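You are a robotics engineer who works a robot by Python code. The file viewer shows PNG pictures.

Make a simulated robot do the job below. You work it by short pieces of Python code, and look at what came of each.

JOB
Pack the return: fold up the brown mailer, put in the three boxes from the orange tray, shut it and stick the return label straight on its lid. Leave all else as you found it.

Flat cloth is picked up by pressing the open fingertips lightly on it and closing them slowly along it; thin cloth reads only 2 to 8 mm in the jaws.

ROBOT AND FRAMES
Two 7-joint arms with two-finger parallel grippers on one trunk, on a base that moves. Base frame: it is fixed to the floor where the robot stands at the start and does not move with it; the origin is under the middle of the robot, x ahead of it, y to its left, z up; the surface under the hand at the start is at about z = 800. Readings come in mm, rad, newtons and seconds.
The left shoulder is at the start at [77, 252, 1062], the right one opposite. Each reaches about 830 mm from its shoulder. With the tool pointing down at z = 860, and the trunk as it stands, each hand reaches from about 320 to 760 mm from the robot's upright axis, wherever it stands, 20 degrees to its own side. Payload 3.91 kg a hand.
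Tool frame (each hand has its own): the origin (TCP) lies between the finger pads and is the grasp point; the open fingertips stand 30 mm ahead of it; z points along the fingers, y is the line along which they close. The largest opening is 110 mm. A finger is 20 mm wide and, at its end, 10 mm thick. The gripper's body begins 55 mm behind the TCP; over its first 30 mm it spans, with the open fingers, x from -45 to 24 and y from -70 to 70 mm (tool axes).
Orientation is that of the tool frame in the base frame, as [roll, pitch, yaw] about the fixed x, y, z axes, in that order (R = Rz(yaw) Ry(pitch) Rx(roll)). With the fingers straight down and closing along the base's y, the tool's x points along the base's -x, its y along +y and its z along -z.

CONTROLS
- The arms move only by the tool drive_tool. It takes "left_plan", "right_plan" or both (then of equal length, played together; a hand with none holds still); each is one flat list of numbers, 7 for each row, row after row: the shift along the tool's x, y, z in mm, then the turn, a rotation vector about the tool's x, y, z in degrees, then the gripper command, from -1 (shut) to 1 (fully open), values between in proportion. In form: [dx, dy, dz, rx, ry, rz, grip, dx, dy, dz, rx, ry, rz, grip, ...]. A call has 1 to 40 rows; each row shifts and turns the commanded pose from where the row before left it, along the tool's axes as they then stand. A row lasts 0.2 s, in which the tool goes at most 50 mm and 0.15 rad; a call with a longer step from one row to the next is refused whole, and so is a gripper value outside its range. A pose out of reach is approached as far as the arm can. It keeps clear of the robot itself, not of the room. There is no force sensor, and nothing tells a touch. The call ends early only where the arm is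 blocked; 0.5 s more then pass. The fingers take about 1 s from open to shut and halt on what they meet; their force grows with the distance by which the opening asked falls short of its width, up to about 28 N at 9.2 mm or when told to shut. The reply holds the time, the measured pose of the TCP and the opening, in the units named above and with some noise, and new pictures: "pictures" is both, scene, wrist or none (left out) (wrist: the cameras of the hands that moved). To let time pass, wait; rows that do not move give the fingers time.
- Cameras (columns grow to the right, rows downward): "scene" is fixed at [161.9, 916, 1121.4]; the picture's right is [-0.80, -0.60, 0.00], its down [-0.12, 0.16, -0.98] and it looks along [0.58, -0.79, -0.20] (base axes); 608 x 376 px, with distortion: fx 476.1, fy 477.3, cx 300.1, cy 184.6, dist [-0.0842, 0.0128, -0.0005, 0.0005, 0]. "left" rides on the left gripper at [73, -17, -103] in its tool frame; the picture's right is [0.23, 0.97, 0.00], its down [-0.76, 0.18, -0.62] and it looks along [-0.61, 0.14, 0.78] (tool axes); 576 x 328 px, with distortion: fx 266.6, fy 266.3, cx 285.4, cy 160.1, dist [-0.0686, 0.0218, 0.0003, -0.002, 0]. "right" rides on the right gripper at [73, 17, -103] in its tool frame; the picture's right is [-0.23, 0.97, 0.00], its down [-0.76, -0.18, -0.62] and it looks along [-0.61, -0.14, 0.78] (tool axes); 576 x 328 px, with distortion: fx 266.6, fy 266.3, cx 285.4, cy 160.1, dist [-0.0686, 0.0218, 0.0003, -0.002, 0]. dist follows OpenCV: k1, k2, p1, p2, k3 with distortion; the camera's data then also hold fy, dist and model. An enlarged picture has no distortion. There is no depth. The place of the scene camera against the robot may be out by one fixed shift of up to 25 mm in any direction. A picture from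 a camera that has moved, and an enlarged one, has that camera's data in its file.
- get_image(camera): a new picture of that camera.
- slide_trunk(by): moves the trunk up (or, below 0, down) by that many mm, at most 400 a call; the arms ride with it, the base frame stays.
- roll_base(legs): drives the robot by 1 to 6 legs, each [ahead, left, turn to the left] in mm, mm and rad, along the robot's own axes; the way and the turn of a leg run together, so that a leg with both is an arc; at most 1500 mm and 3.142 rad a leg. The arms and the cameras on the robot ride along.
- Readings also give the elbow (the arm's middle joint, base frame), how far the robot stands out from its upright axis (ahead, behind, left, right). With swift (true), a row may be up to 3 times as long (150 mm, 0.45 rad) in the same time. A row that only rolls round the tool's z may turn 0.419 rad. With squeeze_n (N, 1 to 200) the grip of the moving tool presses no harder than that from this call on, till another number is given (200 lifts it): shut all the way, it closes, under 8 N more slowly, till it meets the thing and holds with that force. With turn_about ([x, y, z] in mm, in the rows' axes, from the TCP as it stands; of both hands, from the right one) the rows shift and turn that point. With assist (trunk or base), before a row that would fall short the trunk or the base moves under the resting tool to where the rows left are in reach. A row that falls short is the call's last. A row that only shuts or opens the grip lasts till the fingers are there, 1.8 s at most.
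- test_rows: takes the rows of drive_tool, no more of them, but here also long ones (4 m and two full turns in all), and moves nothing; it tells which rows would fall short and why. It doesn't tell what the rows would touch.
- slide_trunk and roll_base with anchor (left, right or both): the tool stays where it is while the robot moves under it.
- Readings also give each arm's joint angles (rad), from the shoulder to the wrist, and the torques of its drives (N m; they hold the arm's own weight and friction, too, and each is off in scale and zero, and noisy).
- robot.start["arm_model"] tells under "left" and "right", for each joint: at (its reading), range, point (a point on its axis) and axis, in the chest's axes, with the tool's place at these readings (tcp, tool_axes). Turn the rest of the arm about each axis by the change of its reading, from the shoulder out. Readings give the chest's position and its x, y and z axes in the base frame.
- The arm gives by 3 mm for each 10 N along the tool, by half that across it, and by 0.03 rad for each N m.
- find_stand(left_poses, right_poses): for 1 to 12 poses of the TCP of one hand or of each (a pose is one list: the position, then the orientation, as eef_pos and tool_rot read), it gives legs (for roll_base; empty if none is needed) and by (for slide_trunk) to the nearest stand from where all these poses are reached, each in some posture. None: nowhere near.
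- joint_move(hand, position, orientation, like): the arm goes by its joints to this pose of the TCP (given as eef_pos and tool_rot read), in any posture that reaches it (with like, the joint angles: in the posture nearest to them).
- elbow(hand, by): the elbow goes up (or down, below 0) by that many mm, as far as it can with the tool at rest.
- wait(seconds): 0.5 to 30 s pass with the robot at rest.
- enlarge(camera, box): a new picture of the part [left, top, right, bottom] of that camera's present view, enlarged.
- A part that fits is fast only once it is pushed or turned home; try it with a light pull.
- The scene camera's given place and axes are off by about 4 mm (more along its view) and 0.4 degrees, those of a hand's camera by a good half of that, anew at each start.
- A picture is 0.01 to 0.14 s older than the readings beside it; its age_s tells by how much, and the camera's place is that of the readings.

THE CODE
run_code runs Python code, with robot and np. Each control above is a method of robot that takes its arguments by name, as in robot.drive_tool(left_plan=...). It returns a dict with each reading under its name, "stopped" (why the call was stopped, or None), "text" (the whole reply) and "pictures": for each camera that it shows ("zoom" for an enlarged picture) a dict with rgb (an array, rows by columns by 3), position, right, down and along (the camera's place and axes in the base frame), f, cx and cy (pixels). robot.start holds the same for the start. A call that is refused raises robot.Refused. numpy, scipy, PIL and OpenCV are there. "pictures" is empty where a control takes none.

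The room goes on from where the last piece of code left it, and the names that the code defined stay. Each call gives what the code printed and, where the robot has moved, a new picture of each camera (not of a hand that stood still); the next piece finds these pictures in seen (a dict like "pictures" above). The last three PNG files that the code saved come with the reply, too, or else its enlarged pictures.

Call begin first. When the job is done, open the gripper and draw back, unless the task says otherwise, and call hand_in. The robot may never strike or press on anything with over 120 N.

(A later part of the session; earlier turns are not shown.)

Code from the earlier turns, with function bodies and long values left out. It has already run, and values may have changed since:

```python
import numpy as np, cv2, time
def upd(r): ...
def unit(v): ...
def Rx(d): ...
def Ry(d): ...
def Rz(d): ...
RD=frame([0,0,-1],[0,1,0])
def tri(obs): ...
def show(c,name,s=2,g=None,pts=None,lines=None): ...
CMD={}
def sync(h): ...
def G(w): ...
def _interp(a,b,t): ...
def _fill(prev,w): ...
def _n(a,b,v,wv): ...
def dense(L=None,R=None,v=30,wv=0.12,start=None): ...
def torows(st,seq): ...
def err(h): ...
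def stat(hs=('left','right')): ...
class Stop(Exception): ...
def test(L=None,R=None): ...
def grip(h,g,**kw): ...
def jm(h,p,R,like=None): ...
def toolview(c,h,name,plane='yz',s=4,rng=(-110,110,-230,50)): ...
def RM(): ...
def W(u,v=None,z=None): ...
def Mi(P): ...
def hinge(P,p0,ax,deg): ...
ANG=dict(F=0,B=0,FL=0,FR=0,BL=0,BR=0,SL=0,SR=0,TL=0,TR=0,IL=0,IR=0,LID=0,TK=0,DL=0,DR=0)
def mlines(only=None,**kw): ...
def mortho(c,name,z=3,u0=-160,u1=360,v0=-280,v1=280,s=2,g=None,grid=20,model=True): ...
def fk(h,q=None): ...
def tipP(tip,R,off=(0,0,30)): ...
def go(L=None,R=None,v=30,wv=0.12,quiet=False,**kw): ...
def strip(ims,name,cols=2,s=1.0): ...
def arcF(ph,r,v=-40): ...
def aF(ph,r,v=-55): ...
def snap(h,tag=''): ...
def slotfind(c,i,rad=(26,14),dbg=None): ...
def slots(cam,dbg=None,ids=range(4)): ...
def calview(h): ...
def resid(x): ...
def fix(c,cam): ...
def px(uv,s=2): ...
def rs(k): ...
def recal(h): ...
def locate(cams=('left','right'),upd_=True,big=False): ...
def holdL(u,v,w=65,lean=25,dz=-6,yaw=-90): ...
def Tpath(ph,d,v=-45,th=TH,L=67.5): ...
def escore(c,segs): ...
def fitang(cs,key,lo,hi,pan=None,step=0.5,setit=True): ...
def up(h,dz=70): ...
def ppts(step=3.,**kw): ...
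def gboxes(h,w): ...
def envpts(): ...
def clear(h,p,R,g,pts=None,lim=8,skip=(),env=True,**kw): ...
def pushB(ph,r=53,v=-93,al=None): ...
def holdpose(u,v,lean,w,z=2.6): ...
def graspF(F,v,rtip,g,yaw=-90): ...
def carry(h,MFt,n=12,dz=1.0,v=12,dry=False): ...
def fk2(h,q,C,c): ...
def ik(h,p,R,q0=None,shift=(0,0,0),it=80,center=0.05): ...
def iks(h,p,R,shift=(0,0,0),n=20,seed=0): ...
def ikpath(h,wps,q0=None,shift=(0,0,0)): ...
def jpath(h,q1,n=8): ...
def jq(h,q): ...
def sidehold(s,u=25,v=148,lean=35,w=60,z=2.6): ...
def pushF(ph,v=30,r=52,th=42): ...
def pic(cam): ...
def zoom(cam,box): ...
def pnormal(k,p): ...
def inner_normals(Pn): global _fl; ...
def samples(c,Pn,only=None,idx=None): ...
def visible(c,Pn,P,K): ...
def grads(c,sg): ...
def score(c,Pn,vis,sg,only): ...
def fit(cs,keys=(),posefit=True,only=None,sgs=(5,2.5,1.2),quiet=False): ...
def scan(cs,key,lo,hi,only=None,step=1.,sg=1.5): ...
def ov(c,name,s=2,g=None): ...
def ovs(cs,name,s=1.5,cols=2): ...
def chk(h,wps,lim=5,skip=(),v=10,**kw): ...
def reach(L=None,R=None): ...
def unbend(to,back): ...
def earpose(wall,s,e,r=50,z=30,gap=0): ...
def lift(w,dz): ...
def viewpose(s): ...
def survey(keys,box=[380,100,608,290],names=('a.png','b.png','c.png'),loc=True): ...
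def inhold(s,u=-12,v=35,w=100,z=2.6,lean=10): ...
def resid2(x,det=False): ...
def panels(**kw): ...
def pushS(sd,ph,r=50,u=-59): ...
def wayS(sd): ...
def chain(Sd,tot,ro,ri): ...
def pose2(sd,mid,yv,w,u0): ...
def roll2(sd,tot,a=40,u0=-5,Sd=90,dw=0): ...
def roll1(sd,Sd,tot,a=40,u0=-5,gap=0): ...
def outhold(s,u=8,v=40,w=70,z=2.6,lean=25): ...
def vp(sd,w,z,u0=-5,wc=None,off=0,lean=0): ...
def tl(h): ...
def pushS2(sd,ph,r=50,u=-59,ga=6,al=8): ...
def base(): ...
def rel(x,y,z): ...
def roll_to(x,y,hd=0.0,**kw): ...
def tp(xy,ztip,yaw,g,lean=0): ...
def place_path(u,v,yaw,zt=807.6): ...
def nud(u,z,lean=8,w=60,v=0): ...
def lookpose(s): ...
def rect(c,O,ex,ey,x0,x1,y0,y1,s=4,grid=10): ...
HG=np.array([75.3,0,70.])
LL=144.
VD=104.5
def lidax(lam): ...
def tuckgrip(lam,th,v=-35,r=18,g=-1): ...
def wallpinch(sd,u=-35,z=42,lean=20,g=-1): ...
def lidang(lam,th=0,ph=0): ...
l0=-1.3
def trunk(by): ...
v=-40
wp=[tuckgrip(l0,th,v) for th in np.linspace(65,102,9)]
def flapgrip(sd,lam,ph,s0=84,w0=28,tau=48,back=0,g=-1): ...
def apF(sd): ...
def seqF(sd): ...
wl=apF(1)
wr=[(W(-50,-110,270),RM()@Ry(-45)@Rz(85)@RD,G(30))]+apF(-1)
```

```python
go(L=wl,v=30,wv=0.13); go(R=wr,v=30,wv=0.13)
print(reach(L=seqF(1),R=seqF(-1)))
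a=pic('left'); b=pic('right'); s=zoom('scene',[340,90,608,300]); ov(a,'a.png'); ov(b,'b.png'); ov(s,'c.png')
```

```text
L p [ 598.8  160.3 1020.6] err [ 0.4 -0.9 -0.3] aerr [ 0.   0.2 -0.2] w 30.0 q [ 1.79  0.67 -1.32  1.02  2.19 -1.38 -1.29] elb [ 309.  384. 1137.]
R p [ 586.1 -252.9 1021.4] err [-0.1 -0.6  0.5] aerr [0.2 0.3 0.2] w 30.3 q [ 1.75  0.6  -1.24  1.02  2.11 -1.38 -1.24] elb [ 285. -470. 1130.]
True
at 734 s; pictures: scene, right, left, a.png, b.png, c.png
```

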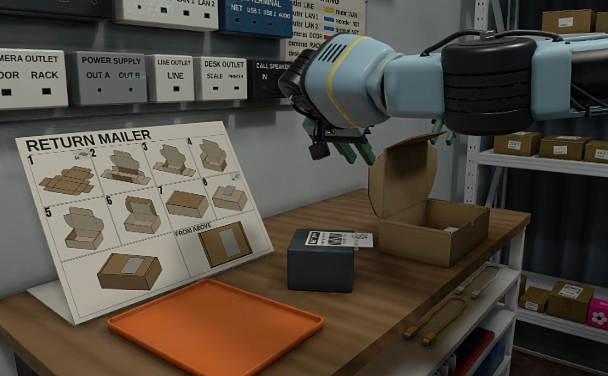

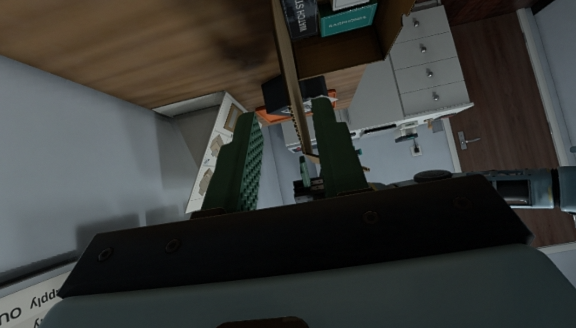

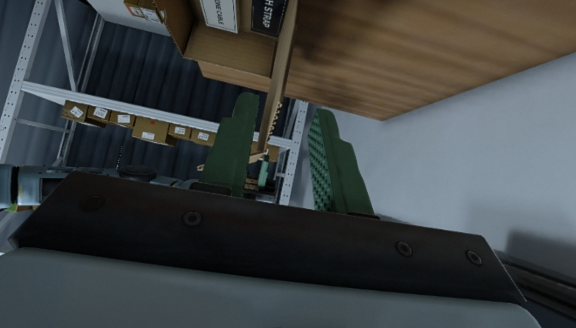

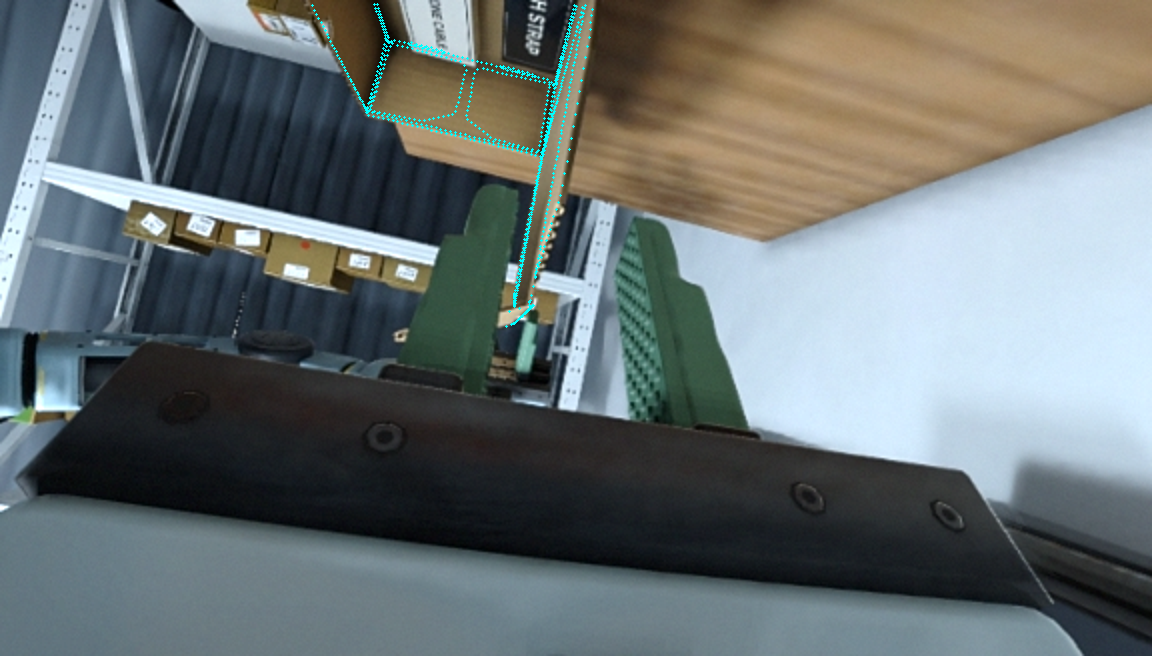

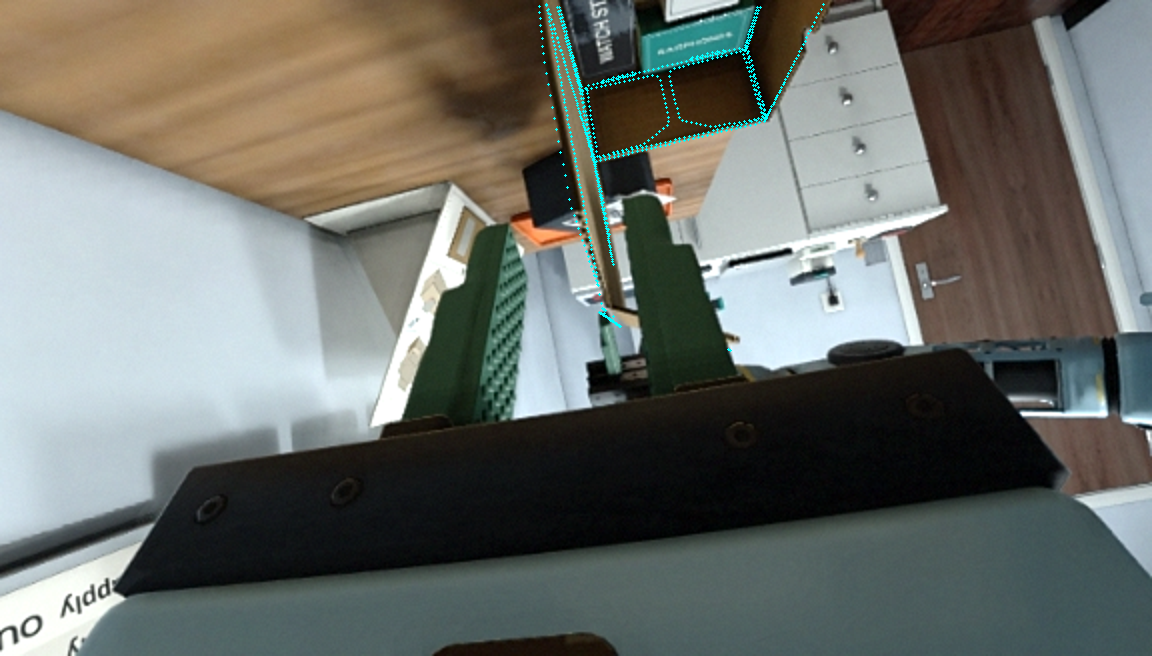

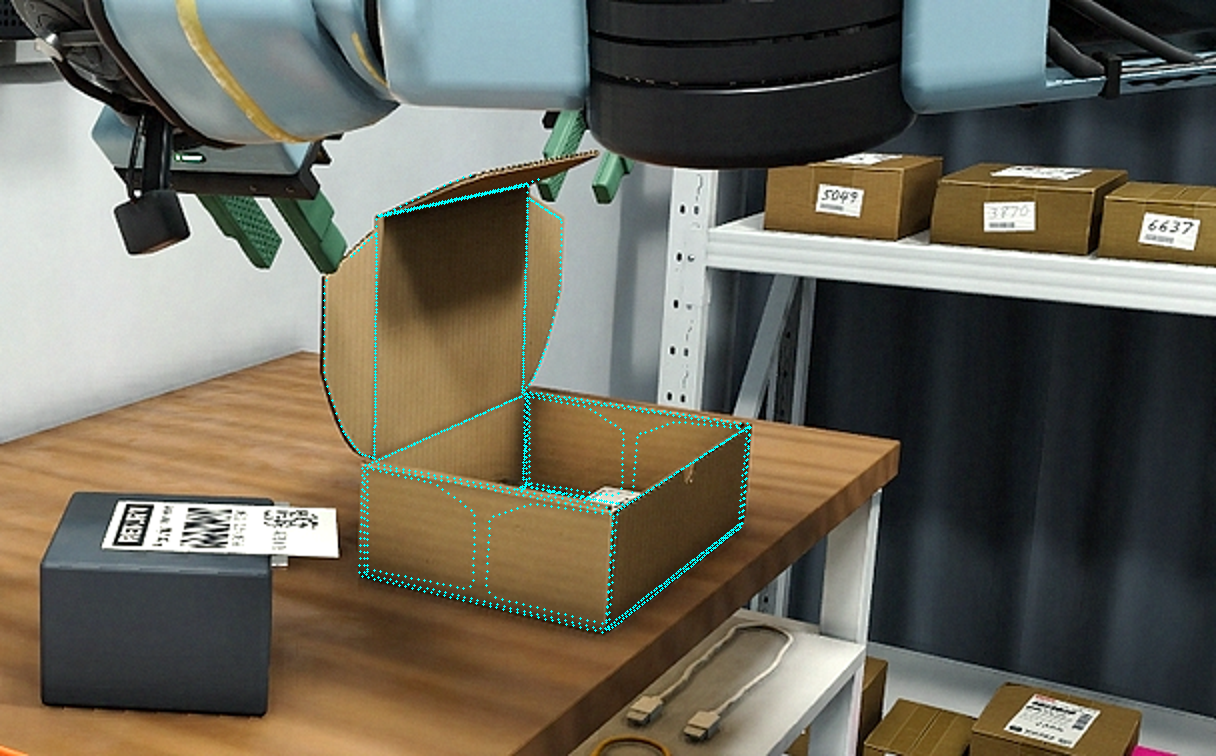

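```python
go(L=[flapgrip(1,l0,0,g=G(30))],R=[flapgrip(-1,l0,0,g=G(30))],v=12)
go(L=[flapgrip(1,l0,0,g=G(12))],R=[flapgrip(-1,l0,0,g=G(12))],v=12,quiet=True)
for i in range(2): r=upd(robot.drive_tool(left_plan=[0,0,0,0,0,0,-1]*2,right_plan=[0,0,0,0,0,0,-1]*2))
CMD['left'][2]=-1; CMD['right'][2]=-1; stat(['left','right'])
ph=np.linspace(5,50,10); go(L=[flapgrip(1,l0,p_) for p_ in ph],R=[flapgrip(-1,l0,p_) for p_ in ph],v=8,wv=0.07)
ANG.update(DL=50,DR=50); s=zoom('scene',[340,90,608,300]); ov(s,'a.png')
ph=np.linspace(55,93,9); go(L=[flapgrip(1,l0,p_) for p_ in ph],R=[flapgrip(-1,l0,p_) for p_ in ph],v=8,wv=0.07)
ANG.update(DL=93,DR=93); a=pic('left'); b=pic('right'); ov(a,'b.png'); ov(b,'c.png')
```

```text
L p [596.7 107.8 974.1] err [ 0.9 -1.4  0.1] aerr [ 0.1  0.2 -0.2] w 30.0 q [ 1.71  0.6  -1.32  1.05  2.14 -1.26 -1.26] elb [ 318.  361. 1114.]
R p [ 586.6 -200.   974.1] err [-0.   0.2  0.1] aerr [ 0.   0.3 -0.1] w 30.3 q [ 1.7   0.53 -1.3   1.04  2.09 -1.24 -1.22] elb [ 296. -449. 1108.]
L p [596.7 107.8 974.1] err [ 0.9 -1.4  0.1] aerr [ 0.1  0.2 -0.2] w 2.2 q [ 1.71  0.6  -1.32  1.05  2.14 -1.26 -1.26] elb [ 318.  361. 1114.]
R p [ 586.7 -199.8  974.1] err [0.1 0.4 0.1] aerr [-0.   0.1 -0.1] w 2.2 q [ 1.7   0.53 -1.29  1.05  2.09 -1.24 -1.22] elb [ 295. -449. 1108.]
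L p [556.9  92.8 975.4] err [0.1 0.4 0.5] aerr [-0.2 -0.1 -0.1] w 2.2 q [ 1.82  0.86 -1.62  1.85  1.1  -0.68  0.49] elb [ 272.  432. 1147.]
R p [ 548.8 -181.8  976.2] err [ 0.1 -0.7  1.3] aerr [ 0.  -0.4  0.1] w 2.2 q [ 1.78  0.77 -1.56  1.82  1.04 -0.73  0.53] elb [ 257. -513. 1132.]
L p [544.2  58.2 974.8] err [ 0.1  0.4 -0.4] aerr [-0.1 -0.2 -0.1] w 2.2 q [ 1.74  0.57 -1.54  1.92  0.56 -1.44  1.47] elb [ 320.  350. 1113.]
R p [ 537.7 -146.4  975.2] err [-0.3 -0.6  0. ] aerr [-0.2 -0.2  0.1] w 2.2 q [ 1.71  0.47 -1.5   1.87  0.53 -1.49  1.46] elb [ 304. -430. 1104.]
at 746 s; pictures: scene, right, left, a.png, b.png, c.png
```

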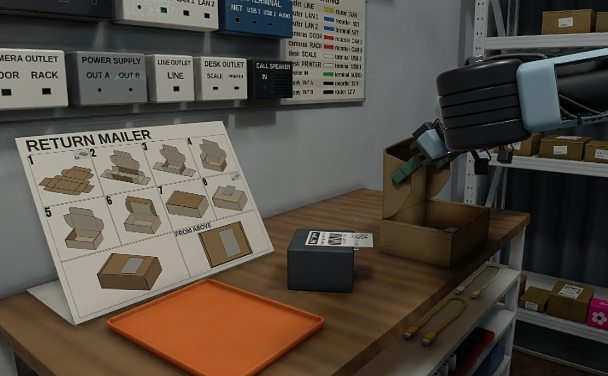

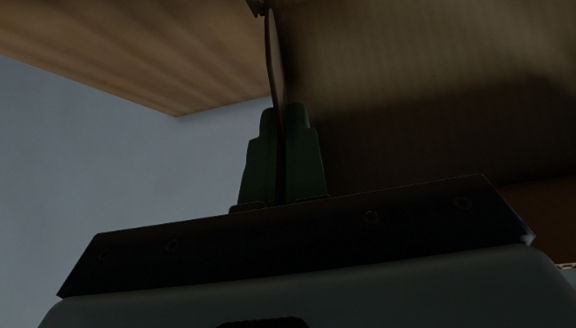

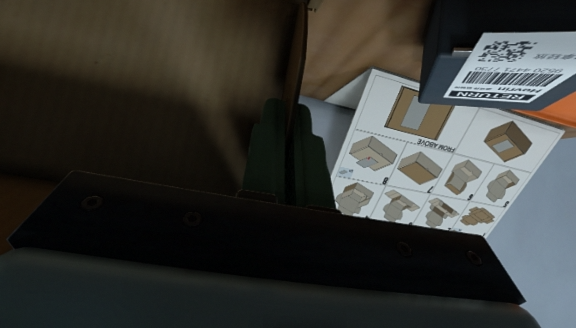

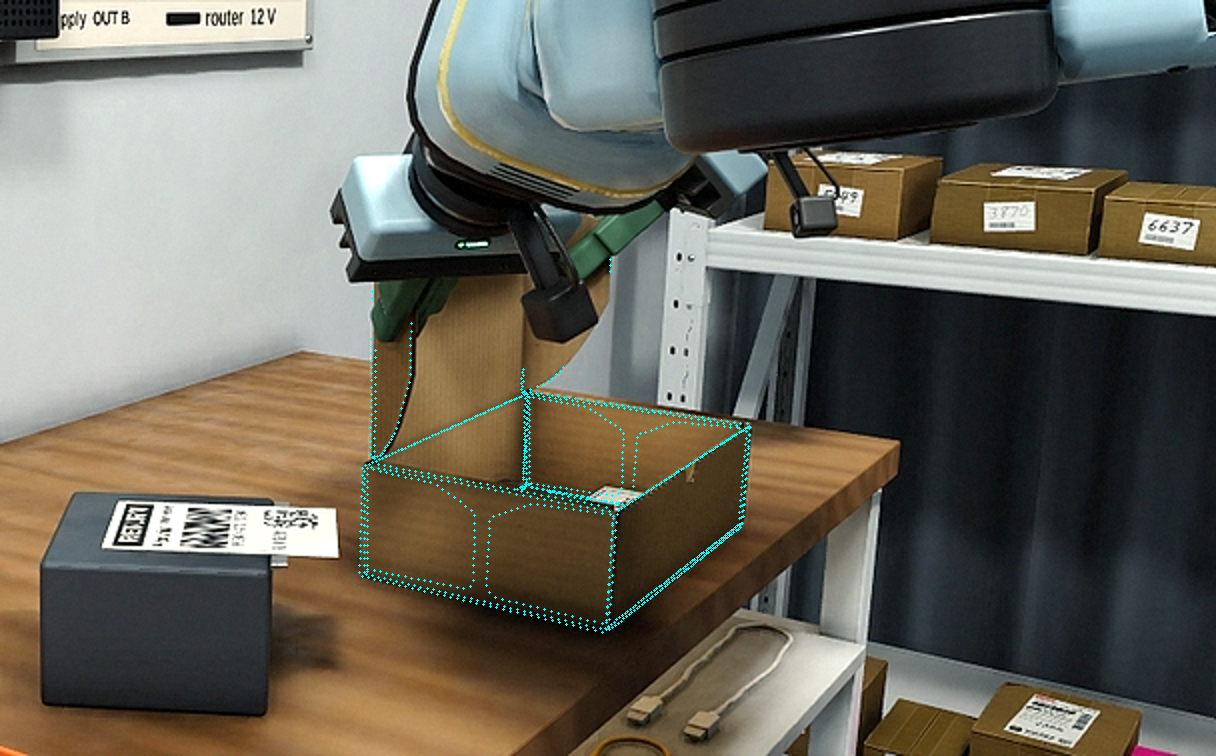

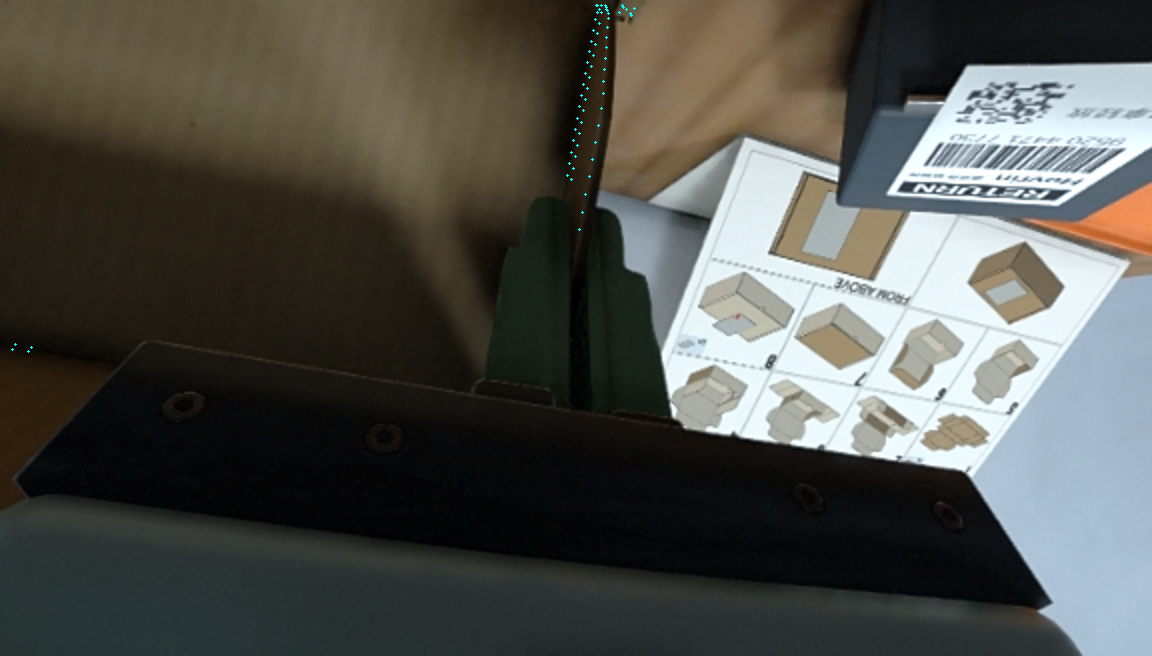

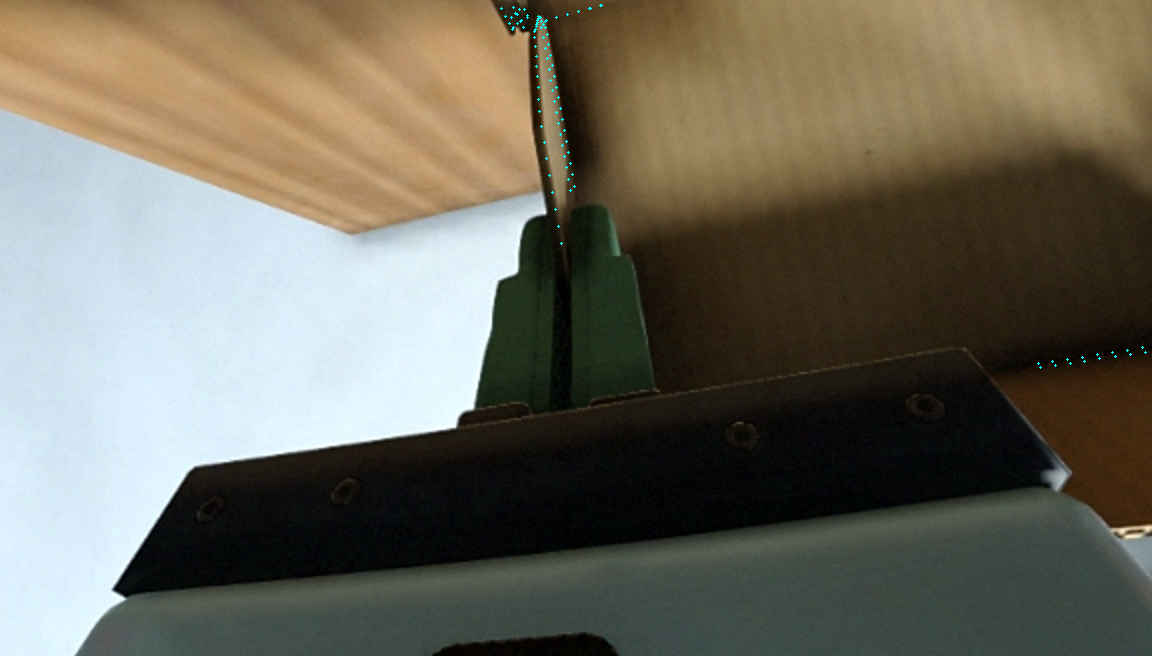

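```python
ls=np.linspace(2,28,8); go(L=[flapgrip(1,l,93) for l in ls],R=[flapgrip(-1,l,93) for l in ls],v=6,wv=0.05)
ANG.update(lidang(28,64,93)); s=zoom('scene',[360,140,520,280]); ov(s,'a.png')
a=zoom('left',[230,0,360,75]); b=zoom('right',[210,0,340,75]); show(a,'b.png'); show(b,'c.png')
```

```text
L p [499.6  58.5 939.9] err [ 0.9 -0.7  1.6] aerr [-0.2  0.1 -0.1] w 2.2 q [ 1.56  0.58 -1.77  2.07 -0.26 -1.57  1.8 ] elb [ 302.  357. 1058.]
R p [ 493.9 -144.4  939.3] err [1.2 0.1 1. ] aerr [ 0.1  0.  -0.2] w 2.2 q [ 1.56  0.48 -1.77  2.01 -0.24 -1.6   1.78] elb [ 285. -433. 1050.]
at 750 s; pictures: scene, right, left, a.png, b.png, c.png
```

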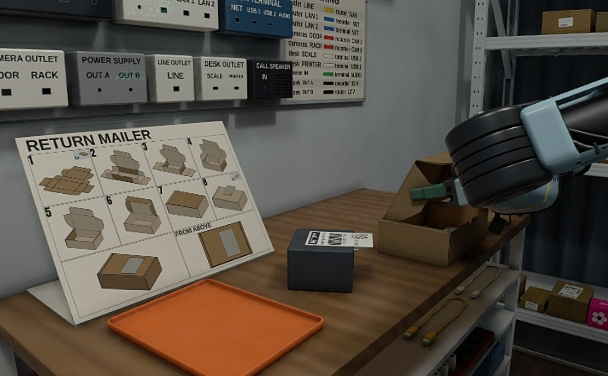

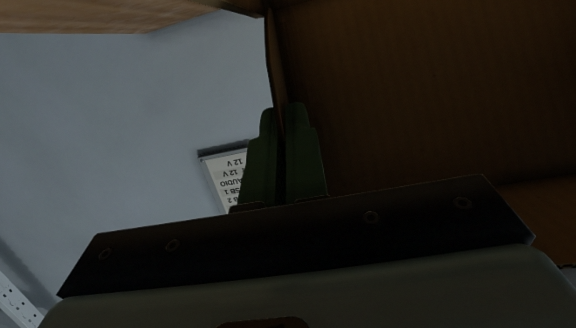

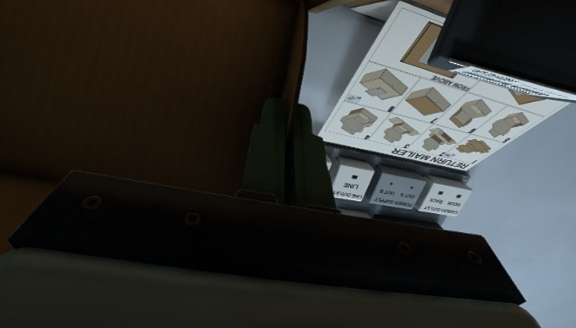

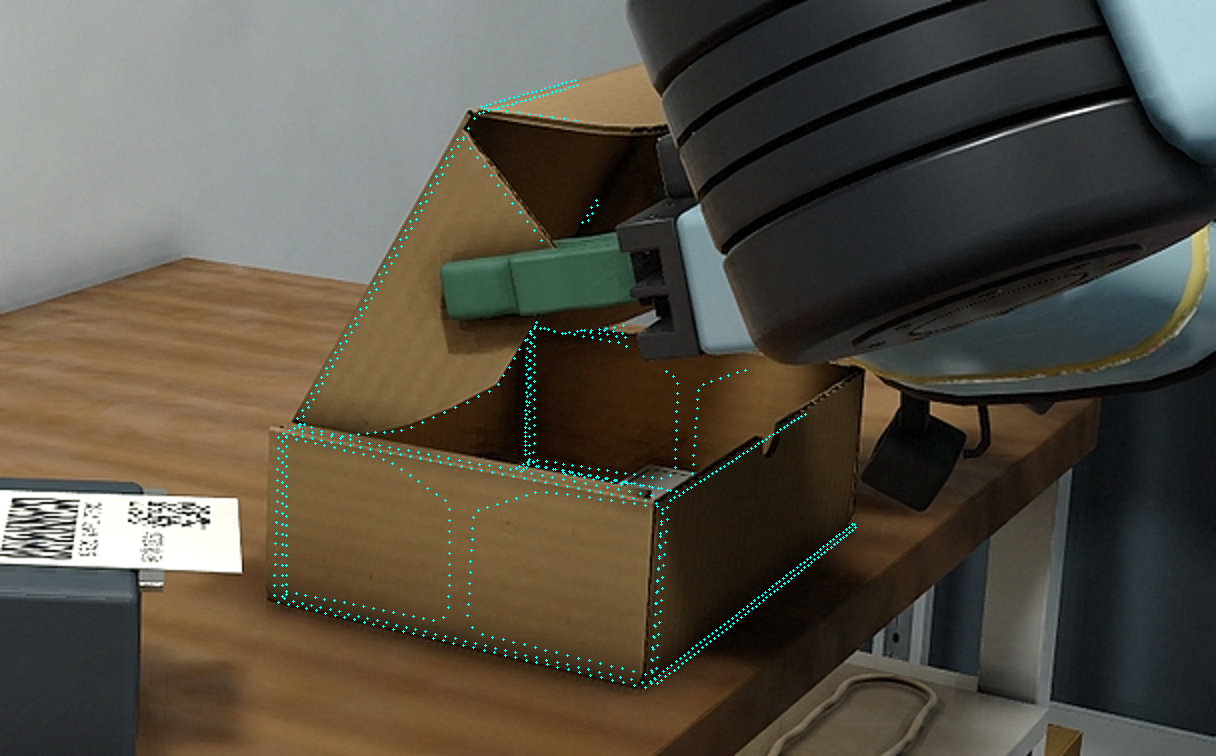

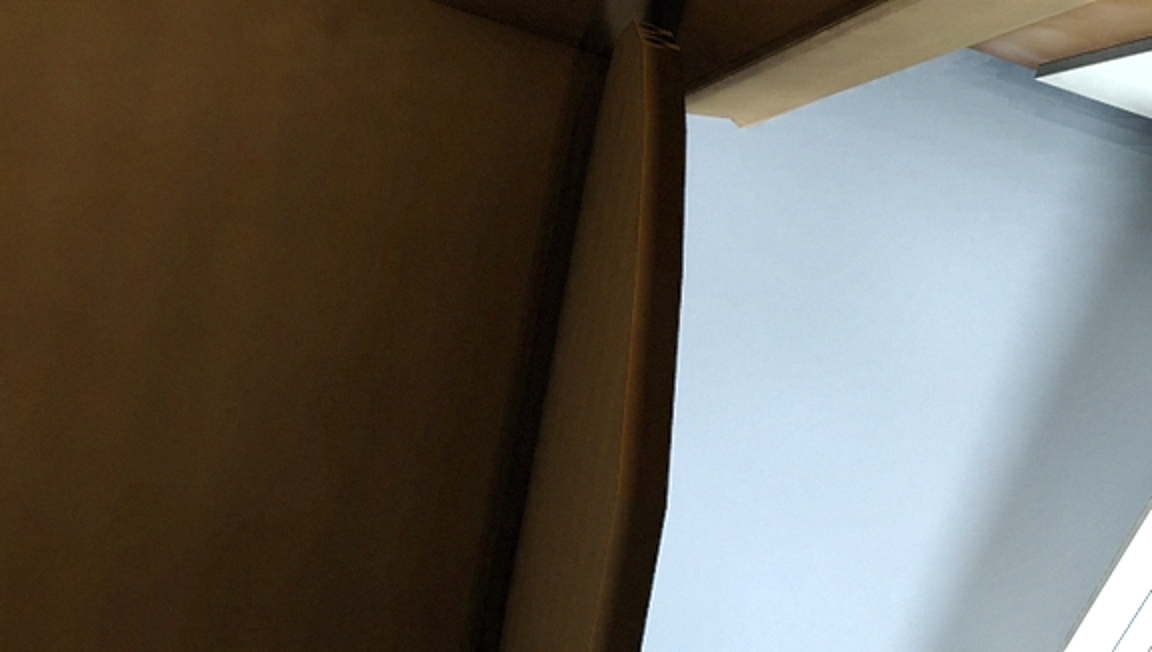

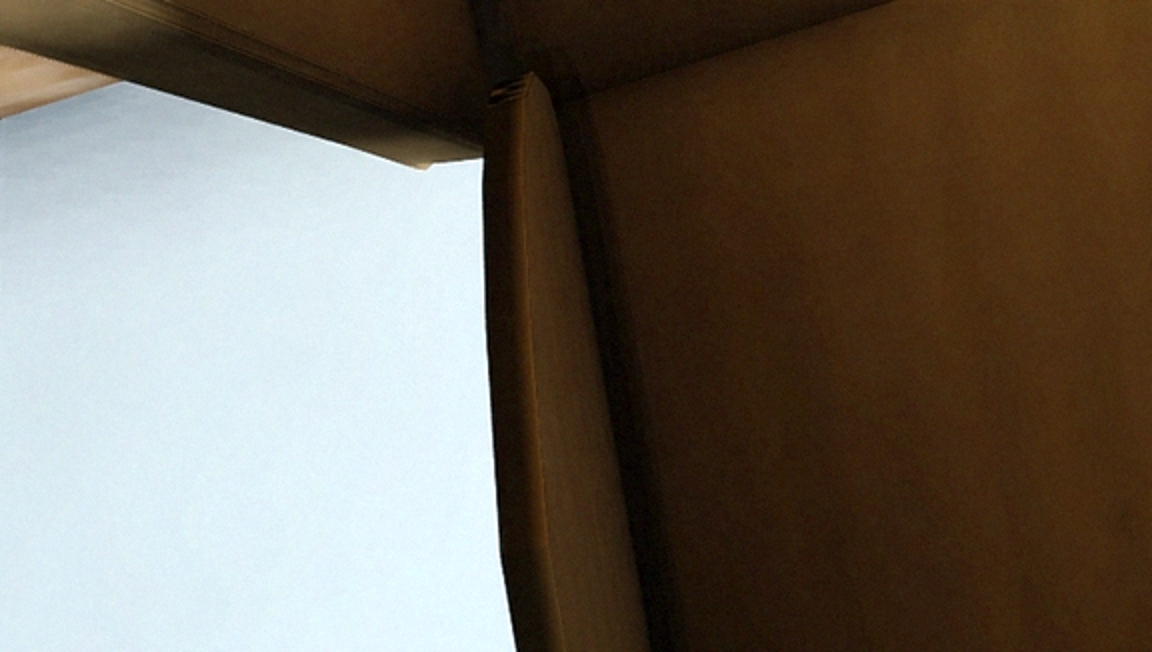

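```python
ls=np.linspace(31,48,6); pp=np.linspace(93,90,6); go(L=[flapgrip(1,l,p_) for l,p_ in zip(ls,pp)],R=[flapgrip(-1,l,p_) for l,p_ in zip(ls,pp)],v=6,wv=0.05)
ANG.update(lidang(48,64,90)); s=zoom('scene',[360,140,540,290]); ov(s,'a.png')
a=pic('left'); b=pic('right'); ov(a,'b.png'); ov(b,'c.png')
```

```text
L p [480.6  61.4 903.3] err [-0.4 -0.9  1. ] aerr [-0.2  0.   0.1] w 2.2 q [ 1.44  0.53 -1.95  1.9  -0.77 -1.64  1.96] elb [ 286.  344. 1017.]
R p [ 475.6 -146.9  904.5] err [ 0.8 -0.3  2.2] aerr [ 0.2 -0.  -0.3] w 2.2 q [ 1.45  0.43 -1.95  1.85 -0.73 -1.67  1.95] elb [ 270. -419. 1014.]
at 752 s; pictures: scene, right, left, a.png, b.png, c.png
```

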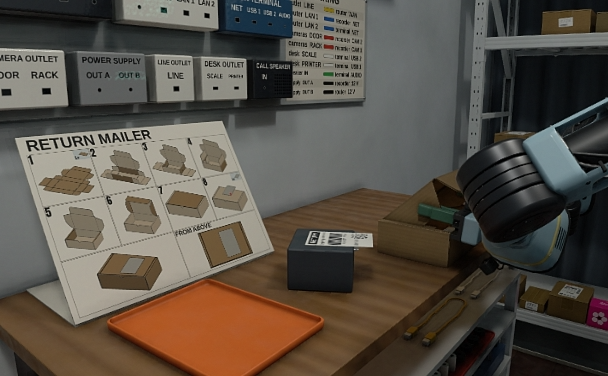

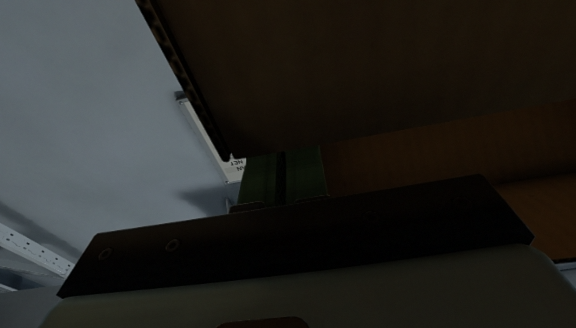

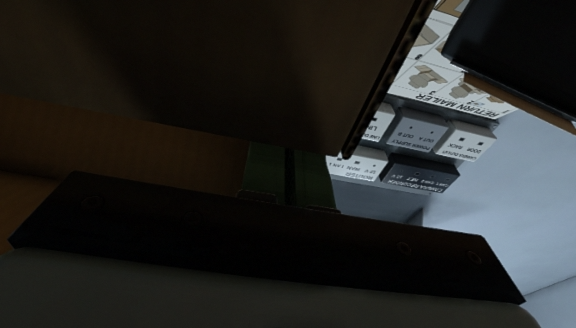

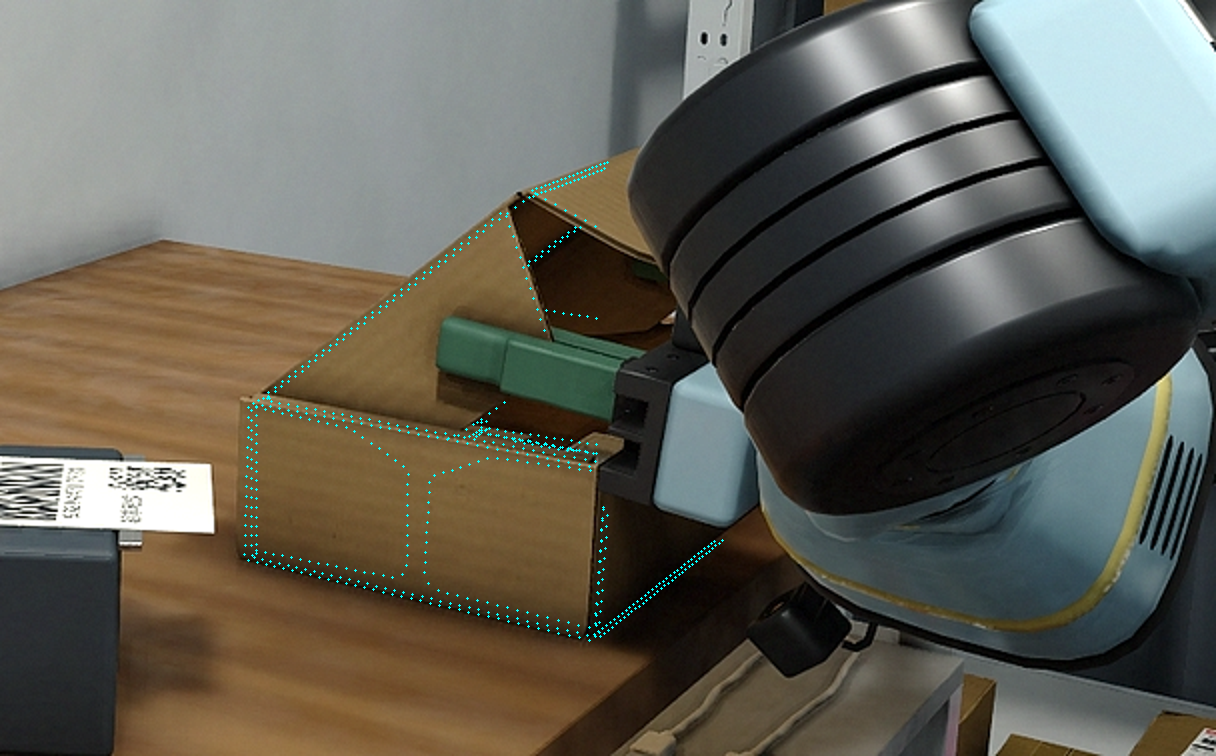

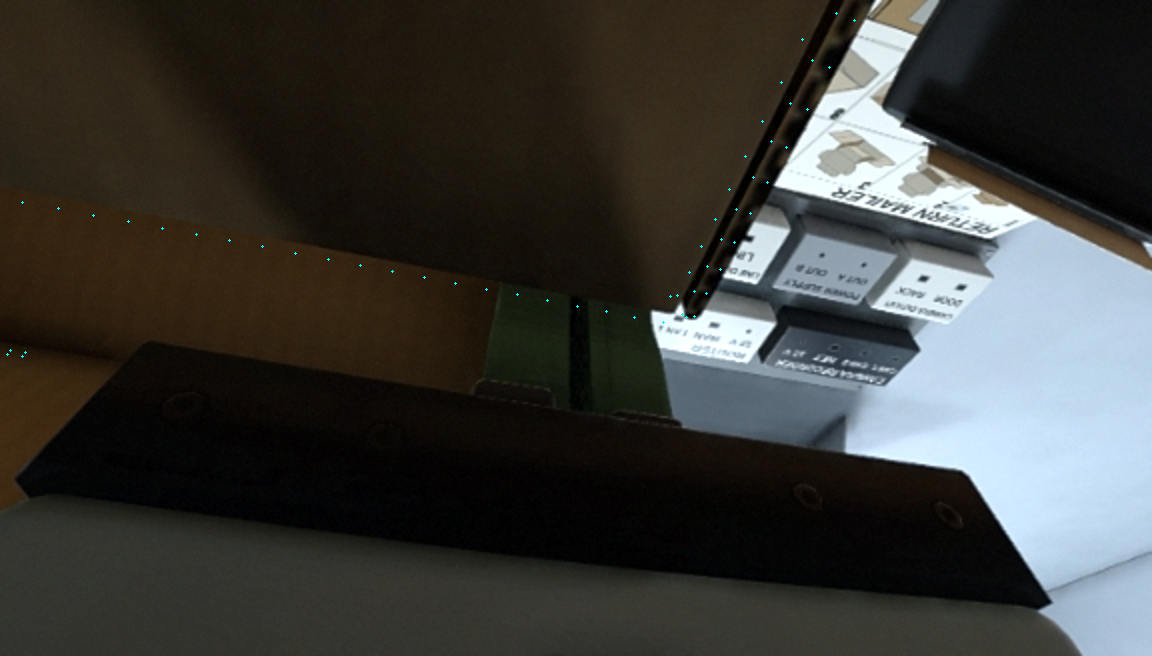

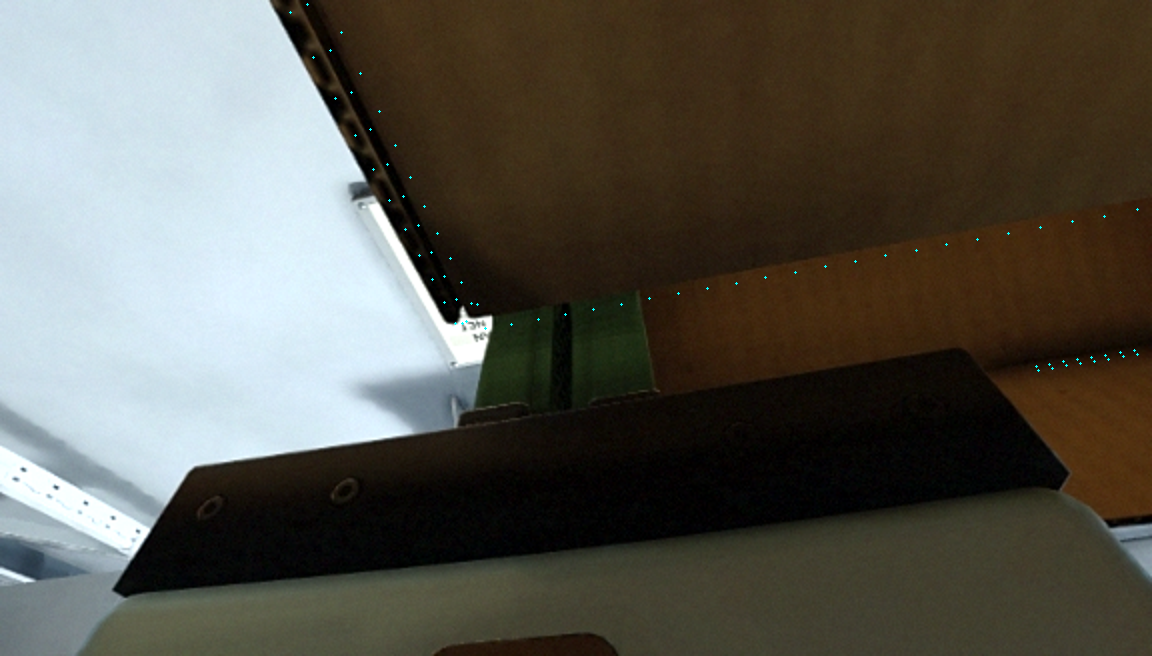

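```python
def cpinch(lam,th,a=38,b=31,v=0,gT=0,gL=0,back=0,dw=0):
    d,n=lidax(lam); t,m=lidax(lam+th); C=HG+LL*d+[0,v,0]
    A=C-a*d+(1.3+gL)*n; Bp=C+b*t+(1.3+gT)*m; y=unit(Bp-A); w=np.linalg.norm(Bp-A)
    x=np.array([0,-1.,0]); z=np.cross(x,y); assert z[2]<0.5
    R=RM()@np.c_[x,y,z]
    return tipP(W((A+Bp)/2-z*back),R),R,G(w+dw)
def backstop(v=20,lean=35,w=64,z=22,du=0,fl=0):
    R=RM()@Ry(-fl)@Rx(-lean)@Rz(-90)@RD
    return tipP(W(76.3+du+14.5+w/2,v,z),R),R,G(w)
print(np.round(RM().T@cpinch(48,64)[1],2), np.round(RM().T@tuckgrip(0,0)[1],2))
rel_r=[flapgrip(-1,48,90,g=G(18)),flapgrip(-1,48,90,back=65,g=G(18)),(W(-150,-135,150),RM()@Ry(-70)@Rz(10)@RD,G(30)),(W(-120,-90,240),RM()@Ry(-25)@Rz(65)@RD,G(60)),cpinch(48,64,gT=3,back=45),cpinch(48,64,gT=3,back=8)]
chk('right',rel_r,lim=8,skip=[('tip','DR'),('fin','DR')])
seq=[cpinch(l,t) for l,t in ((48,64),(58,64),(60,85),(61,106),(68,106),(74,104))]
print(reach(R=rel_r+seq))
for l,t in ((48,64),(60,106),(66,106),(74,104)): print(l,t,clear('right',*cpinch(l,t),**lidang(l,t,88),lim=10))
rel_l=[flapgrip(1,48,90,g=G(18)),flapgrip(1,48,90,back=65,g=G(18)),(W(-140,170,150),RM()@Ry(-70)@Rz(-10)@RD,G(30)),(W(-60,200,190),RM()@Rx(-25)@Ry(-20)@Rz(-55)@RD,G(64)),(W(110,150,170),backstop()[1],G(64)),backstop(z=90,du=8),backstop(du=6),backstop()]
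chk('left',rel_l,lim=10,skip=[('tip','DL'),('fin','DL')]); print(reach(L=rel_l))
```

```text
[[ 0.   -0.97 -0.23]
 [-1.   -0.    0.  ]
 [ 0.    0.23 -0.97]] [[-0. -1.  0.]
 [-1.  0.  0.]
 [ 0.  0. -1.]]
chk right {}
True
48 64 [('tip-', 'LID', 3.7), ('tip+', 'TK', 2.1)]
60 106 [('tip-', 'LID', 3.9), ('tip+', 'TK', 1.1)]
66 106 [('tip-', 'LID', 4.0), ('tip+', 'TK', 1.0)]
74 104 [('tip+', 'F', 5.1), ('tip-', 'LID', 4.1), ('tip+', 'TK', 0.8)]
chk left {('bump', 'TK'): 9.7, ('fin-', 'B'): 2.2, ('fin-', 'LID'): 1.8, ('car-', 'B'): 6.8, ('body', 'B'): 8.6, ('car-', 'LID'): 6.1, ('body', 'LID'): 1.9, ('tip-', 'B'): 7.3, ('body', 'DL'): 10.0}
left hand would fall short: row 3, 4, 5, 9, 10 (row 3: joint 4 at its end (1 is at the shoulder); short by 6.0 mm and 0.017 rad; the last pose is in reach with the trunk moved by -150.0 mm; with assist the robot looks for a place from which the rows are in reach)
False
at 752 s; pictures: scene
```

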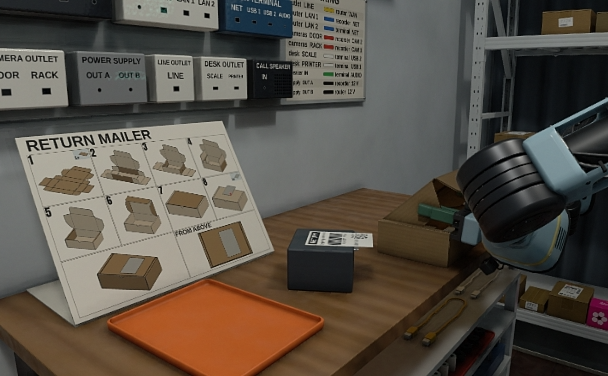

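```python
grip('right',G(18)); stat(['left'])
s=zoom('scene',[360,140,540,290]); ov(s,'a.png')
go(R=rel_r[1:2],v=15); go(R=rel_r[2:5],v=25,wv=0.13)
s=zoom('scene',[360,110,540,290]); ov(s,'b.png'); b=pic('right'); ov(b,'c.png'); stat(['left'])
```

```text
R p [ 474.7 -145.8  903.4] err [-0.1  0.8  1.1] aerr [ 0.3 -0.1  0.2] w 18.4 q [ 1.45  0.43 -1.96  1.85 -0.74 -1.67  1.95] elb [ 270. -419. 1014.]
L p [480.3  61.3 902.8] err [-0.7 -1.   0.5] aerr [-0.  -0.2 -0.3] w 2.2 q [ 1.44  0.53 -1.95  1.9  -0.78 -1.64  1.96] elb [ 286.  344. 1017.]
R p [ 408.9 -144.9  896.1] err [-1.3 -0.2  0.6] aerr [ 0.2 -0.   0.2] w 18.4 q [ 1.27  0.48 -1.89  1.98 -0.92 -1.74  1.82] elb [ 237. -430.  975.]
R p [ 501.3  -42.7 1023.5] err [-0.4  0.1  1. ] aerr [-0.1  0.2 -0. ] w 62.2 q [ 1.91 -0.04 -1.36  0.91  1.63 -1.87 -0.59] elb [ 342. -264. 1170.]
L p [480.8  61.4 902.2] err [-0.2 -0.9 -0.1] aerr [ 0.  -0.4 -0.2] w 2.2 q [ 1.45  0.52 -1.97  1.89 -0.77 -1.65  1.98] elb [ 285.  340. 1021.]
at 760 s; pictures: scene, right, a.png, b.png, c.png
```

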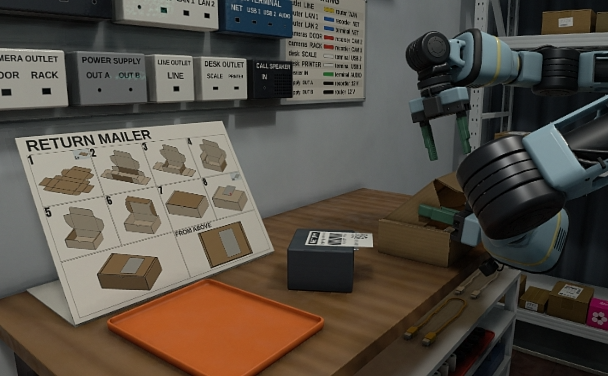

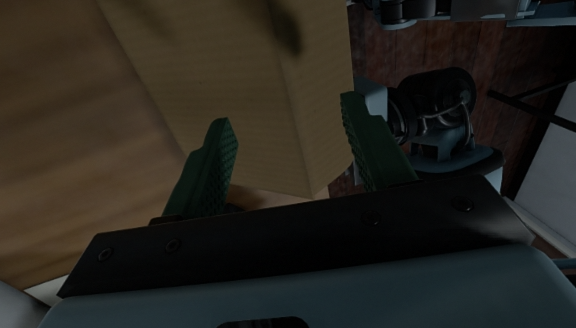

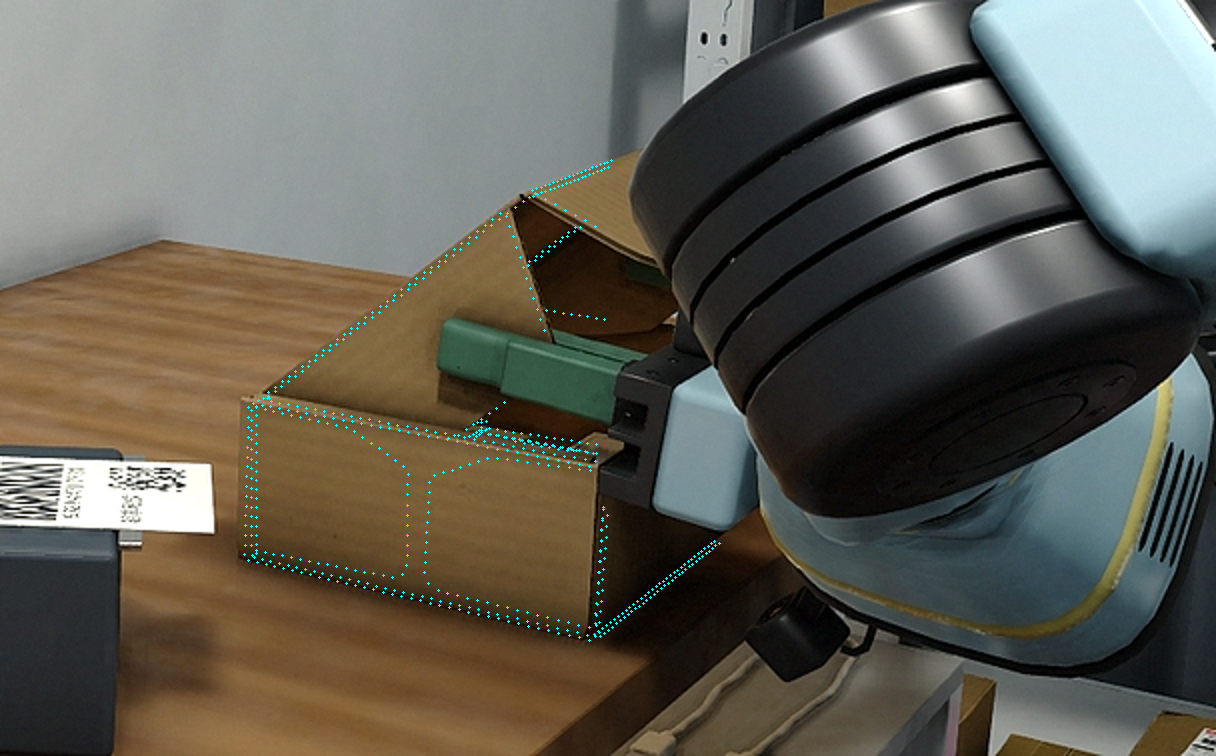

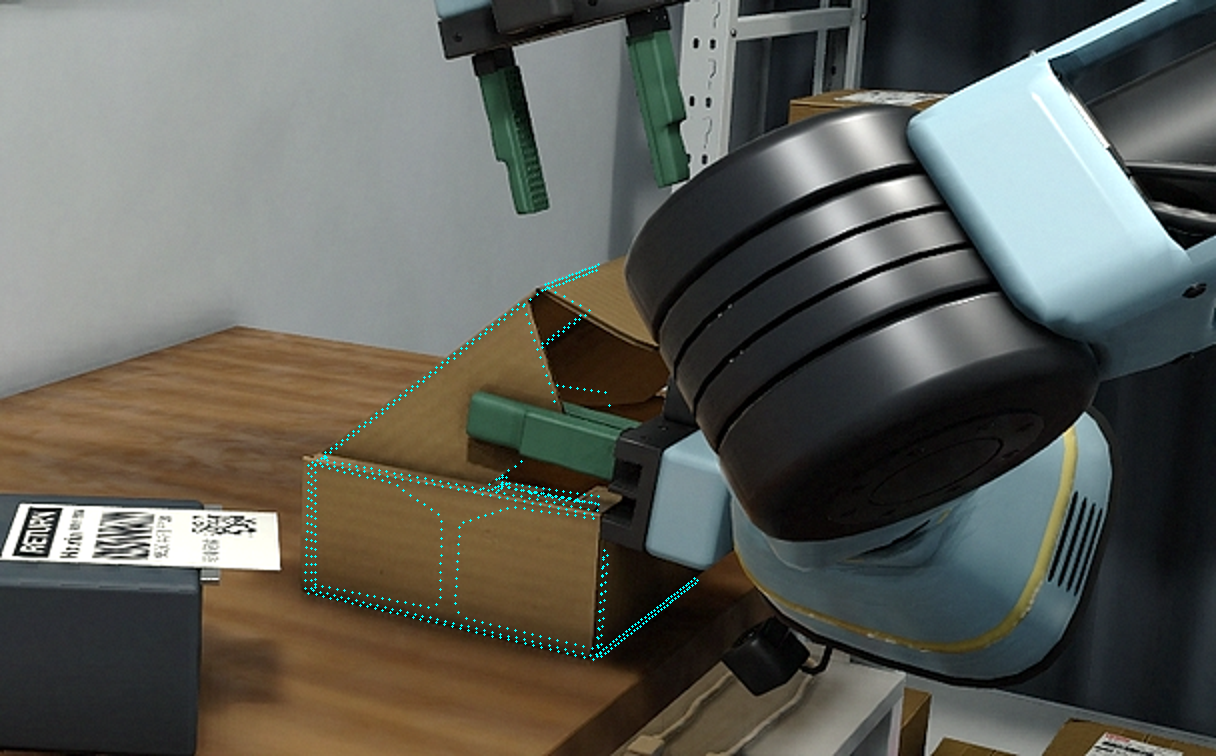

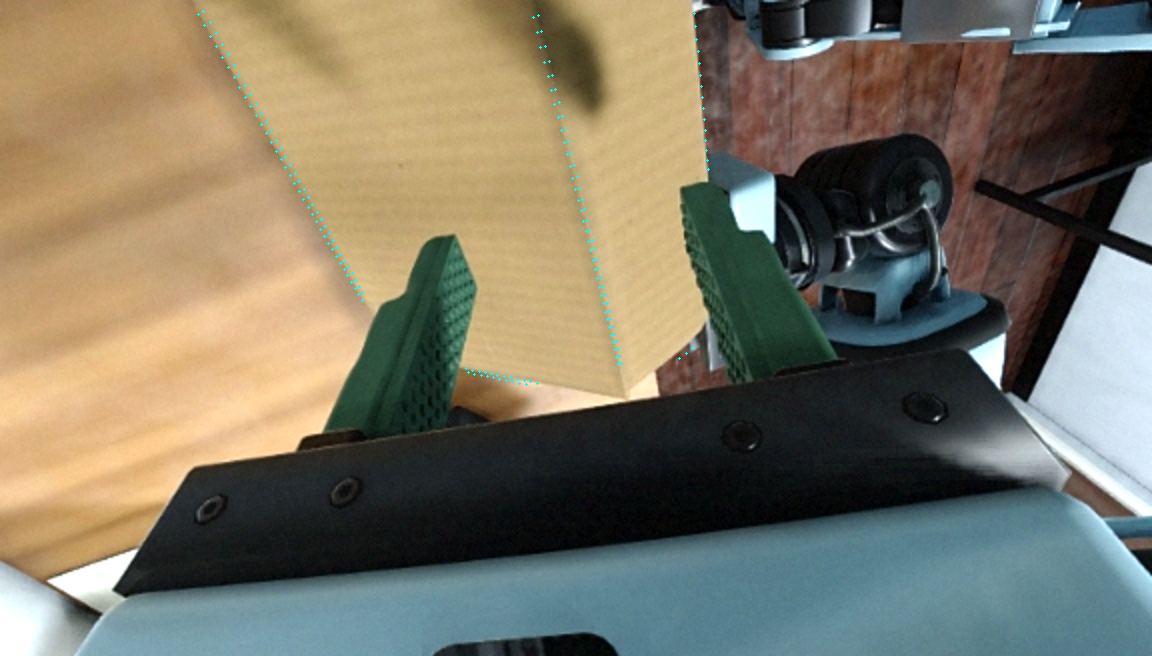

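```python
go(R=[cpinch(48,64,gT=3,back=8)],v=15); go(R=[cpinch(48,64,gT=2)],v=4)
grip('left',G(18))
s=zoom('scene',[360,110,540,290]); ov(s,'a.png')
go(L=[flapgrip(1,48,90,back=62,g=G(18))],v=12)
go(R=[cpinch(l,64,gT=2) for l in (51,54,57)],v=5,wv=0.05)
ANG.update(lidang(57,64,88))
rel_l=[(W(-140,190,110),RM()@Ry(-75)@Rz(-10)@RD,G(30)),(W(-75,215,150),RM()@Rx(-25)@Ry(-20)@Rz(-55)@RD,G(64))]
chk('left',rel_l,lim=10)
if reach(L=rel_l): go(L=rel_l,v=25,wv=0.13)
s=zoom('scene',[360,110,540,290]); ov(s,'b.png'); a=pic('left'); ov(a,'c.png')
```

```text
R p [489.8 -42.9 989.4] err [-1.8 -0.4  2.5] aerr [-0.1 -0.2  0. ] w 62.2 q [ 1.86 -0.   -1.41  1.    1.63 -1.8  -0.55] elb [ 341. -276. 1150.]
R p [489.5 -41.4 979.3] err [0.2 1.1 0.5] aerr [-0.1  0.   0.4] w 61.5 q [ 1.85  0.   -1.42  1.02  1.62 -1.79 -0.55] elb [ 339. -279. 1146.]
L p [480.6  61.2 902. ] err [-0.4 -1.1 -0.3] aerr [-0.2  0.  -0.4] w 18.3 q [ 1.45  0.53 -1.96  1.9  -0.76 -1.65  1.98] elb [ 288.  343. 1023.]
L p [419.4  63.5 895.1] err [ 0.  -0.6 -0.7] aerr [-0.2 -0.1 -0.5] w 18.3 q [ 1.34  0.56 -1.98  2.02 -0.89 -1.76  1.9 ] elb [267. 351. 996.]
R p [474.4 -41.9 963.3] err [0.9 0.1 1.4] aerr [ 0.1 -0.4  0.2] w 61.5 q [ 1.82  0.1  -1.44  1.29  1.5  -1.68 -0.39] elb [ 338. -311. 1138.]
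chk left {('fin-', 'TK'): 8.7}
L p [445.7 172.1 948.9] err [ 0.7 -1.8 -1.1] aerr [-0.1  0.1 -0.6] w 64.1 q [ 2.2   1.09 -2.11  2.11  1.4  -0.69  0.18] elb [ 213.  484. 1214.]
at 769 s; pictures: scene, right, left, a.png, b.png, c.png
```

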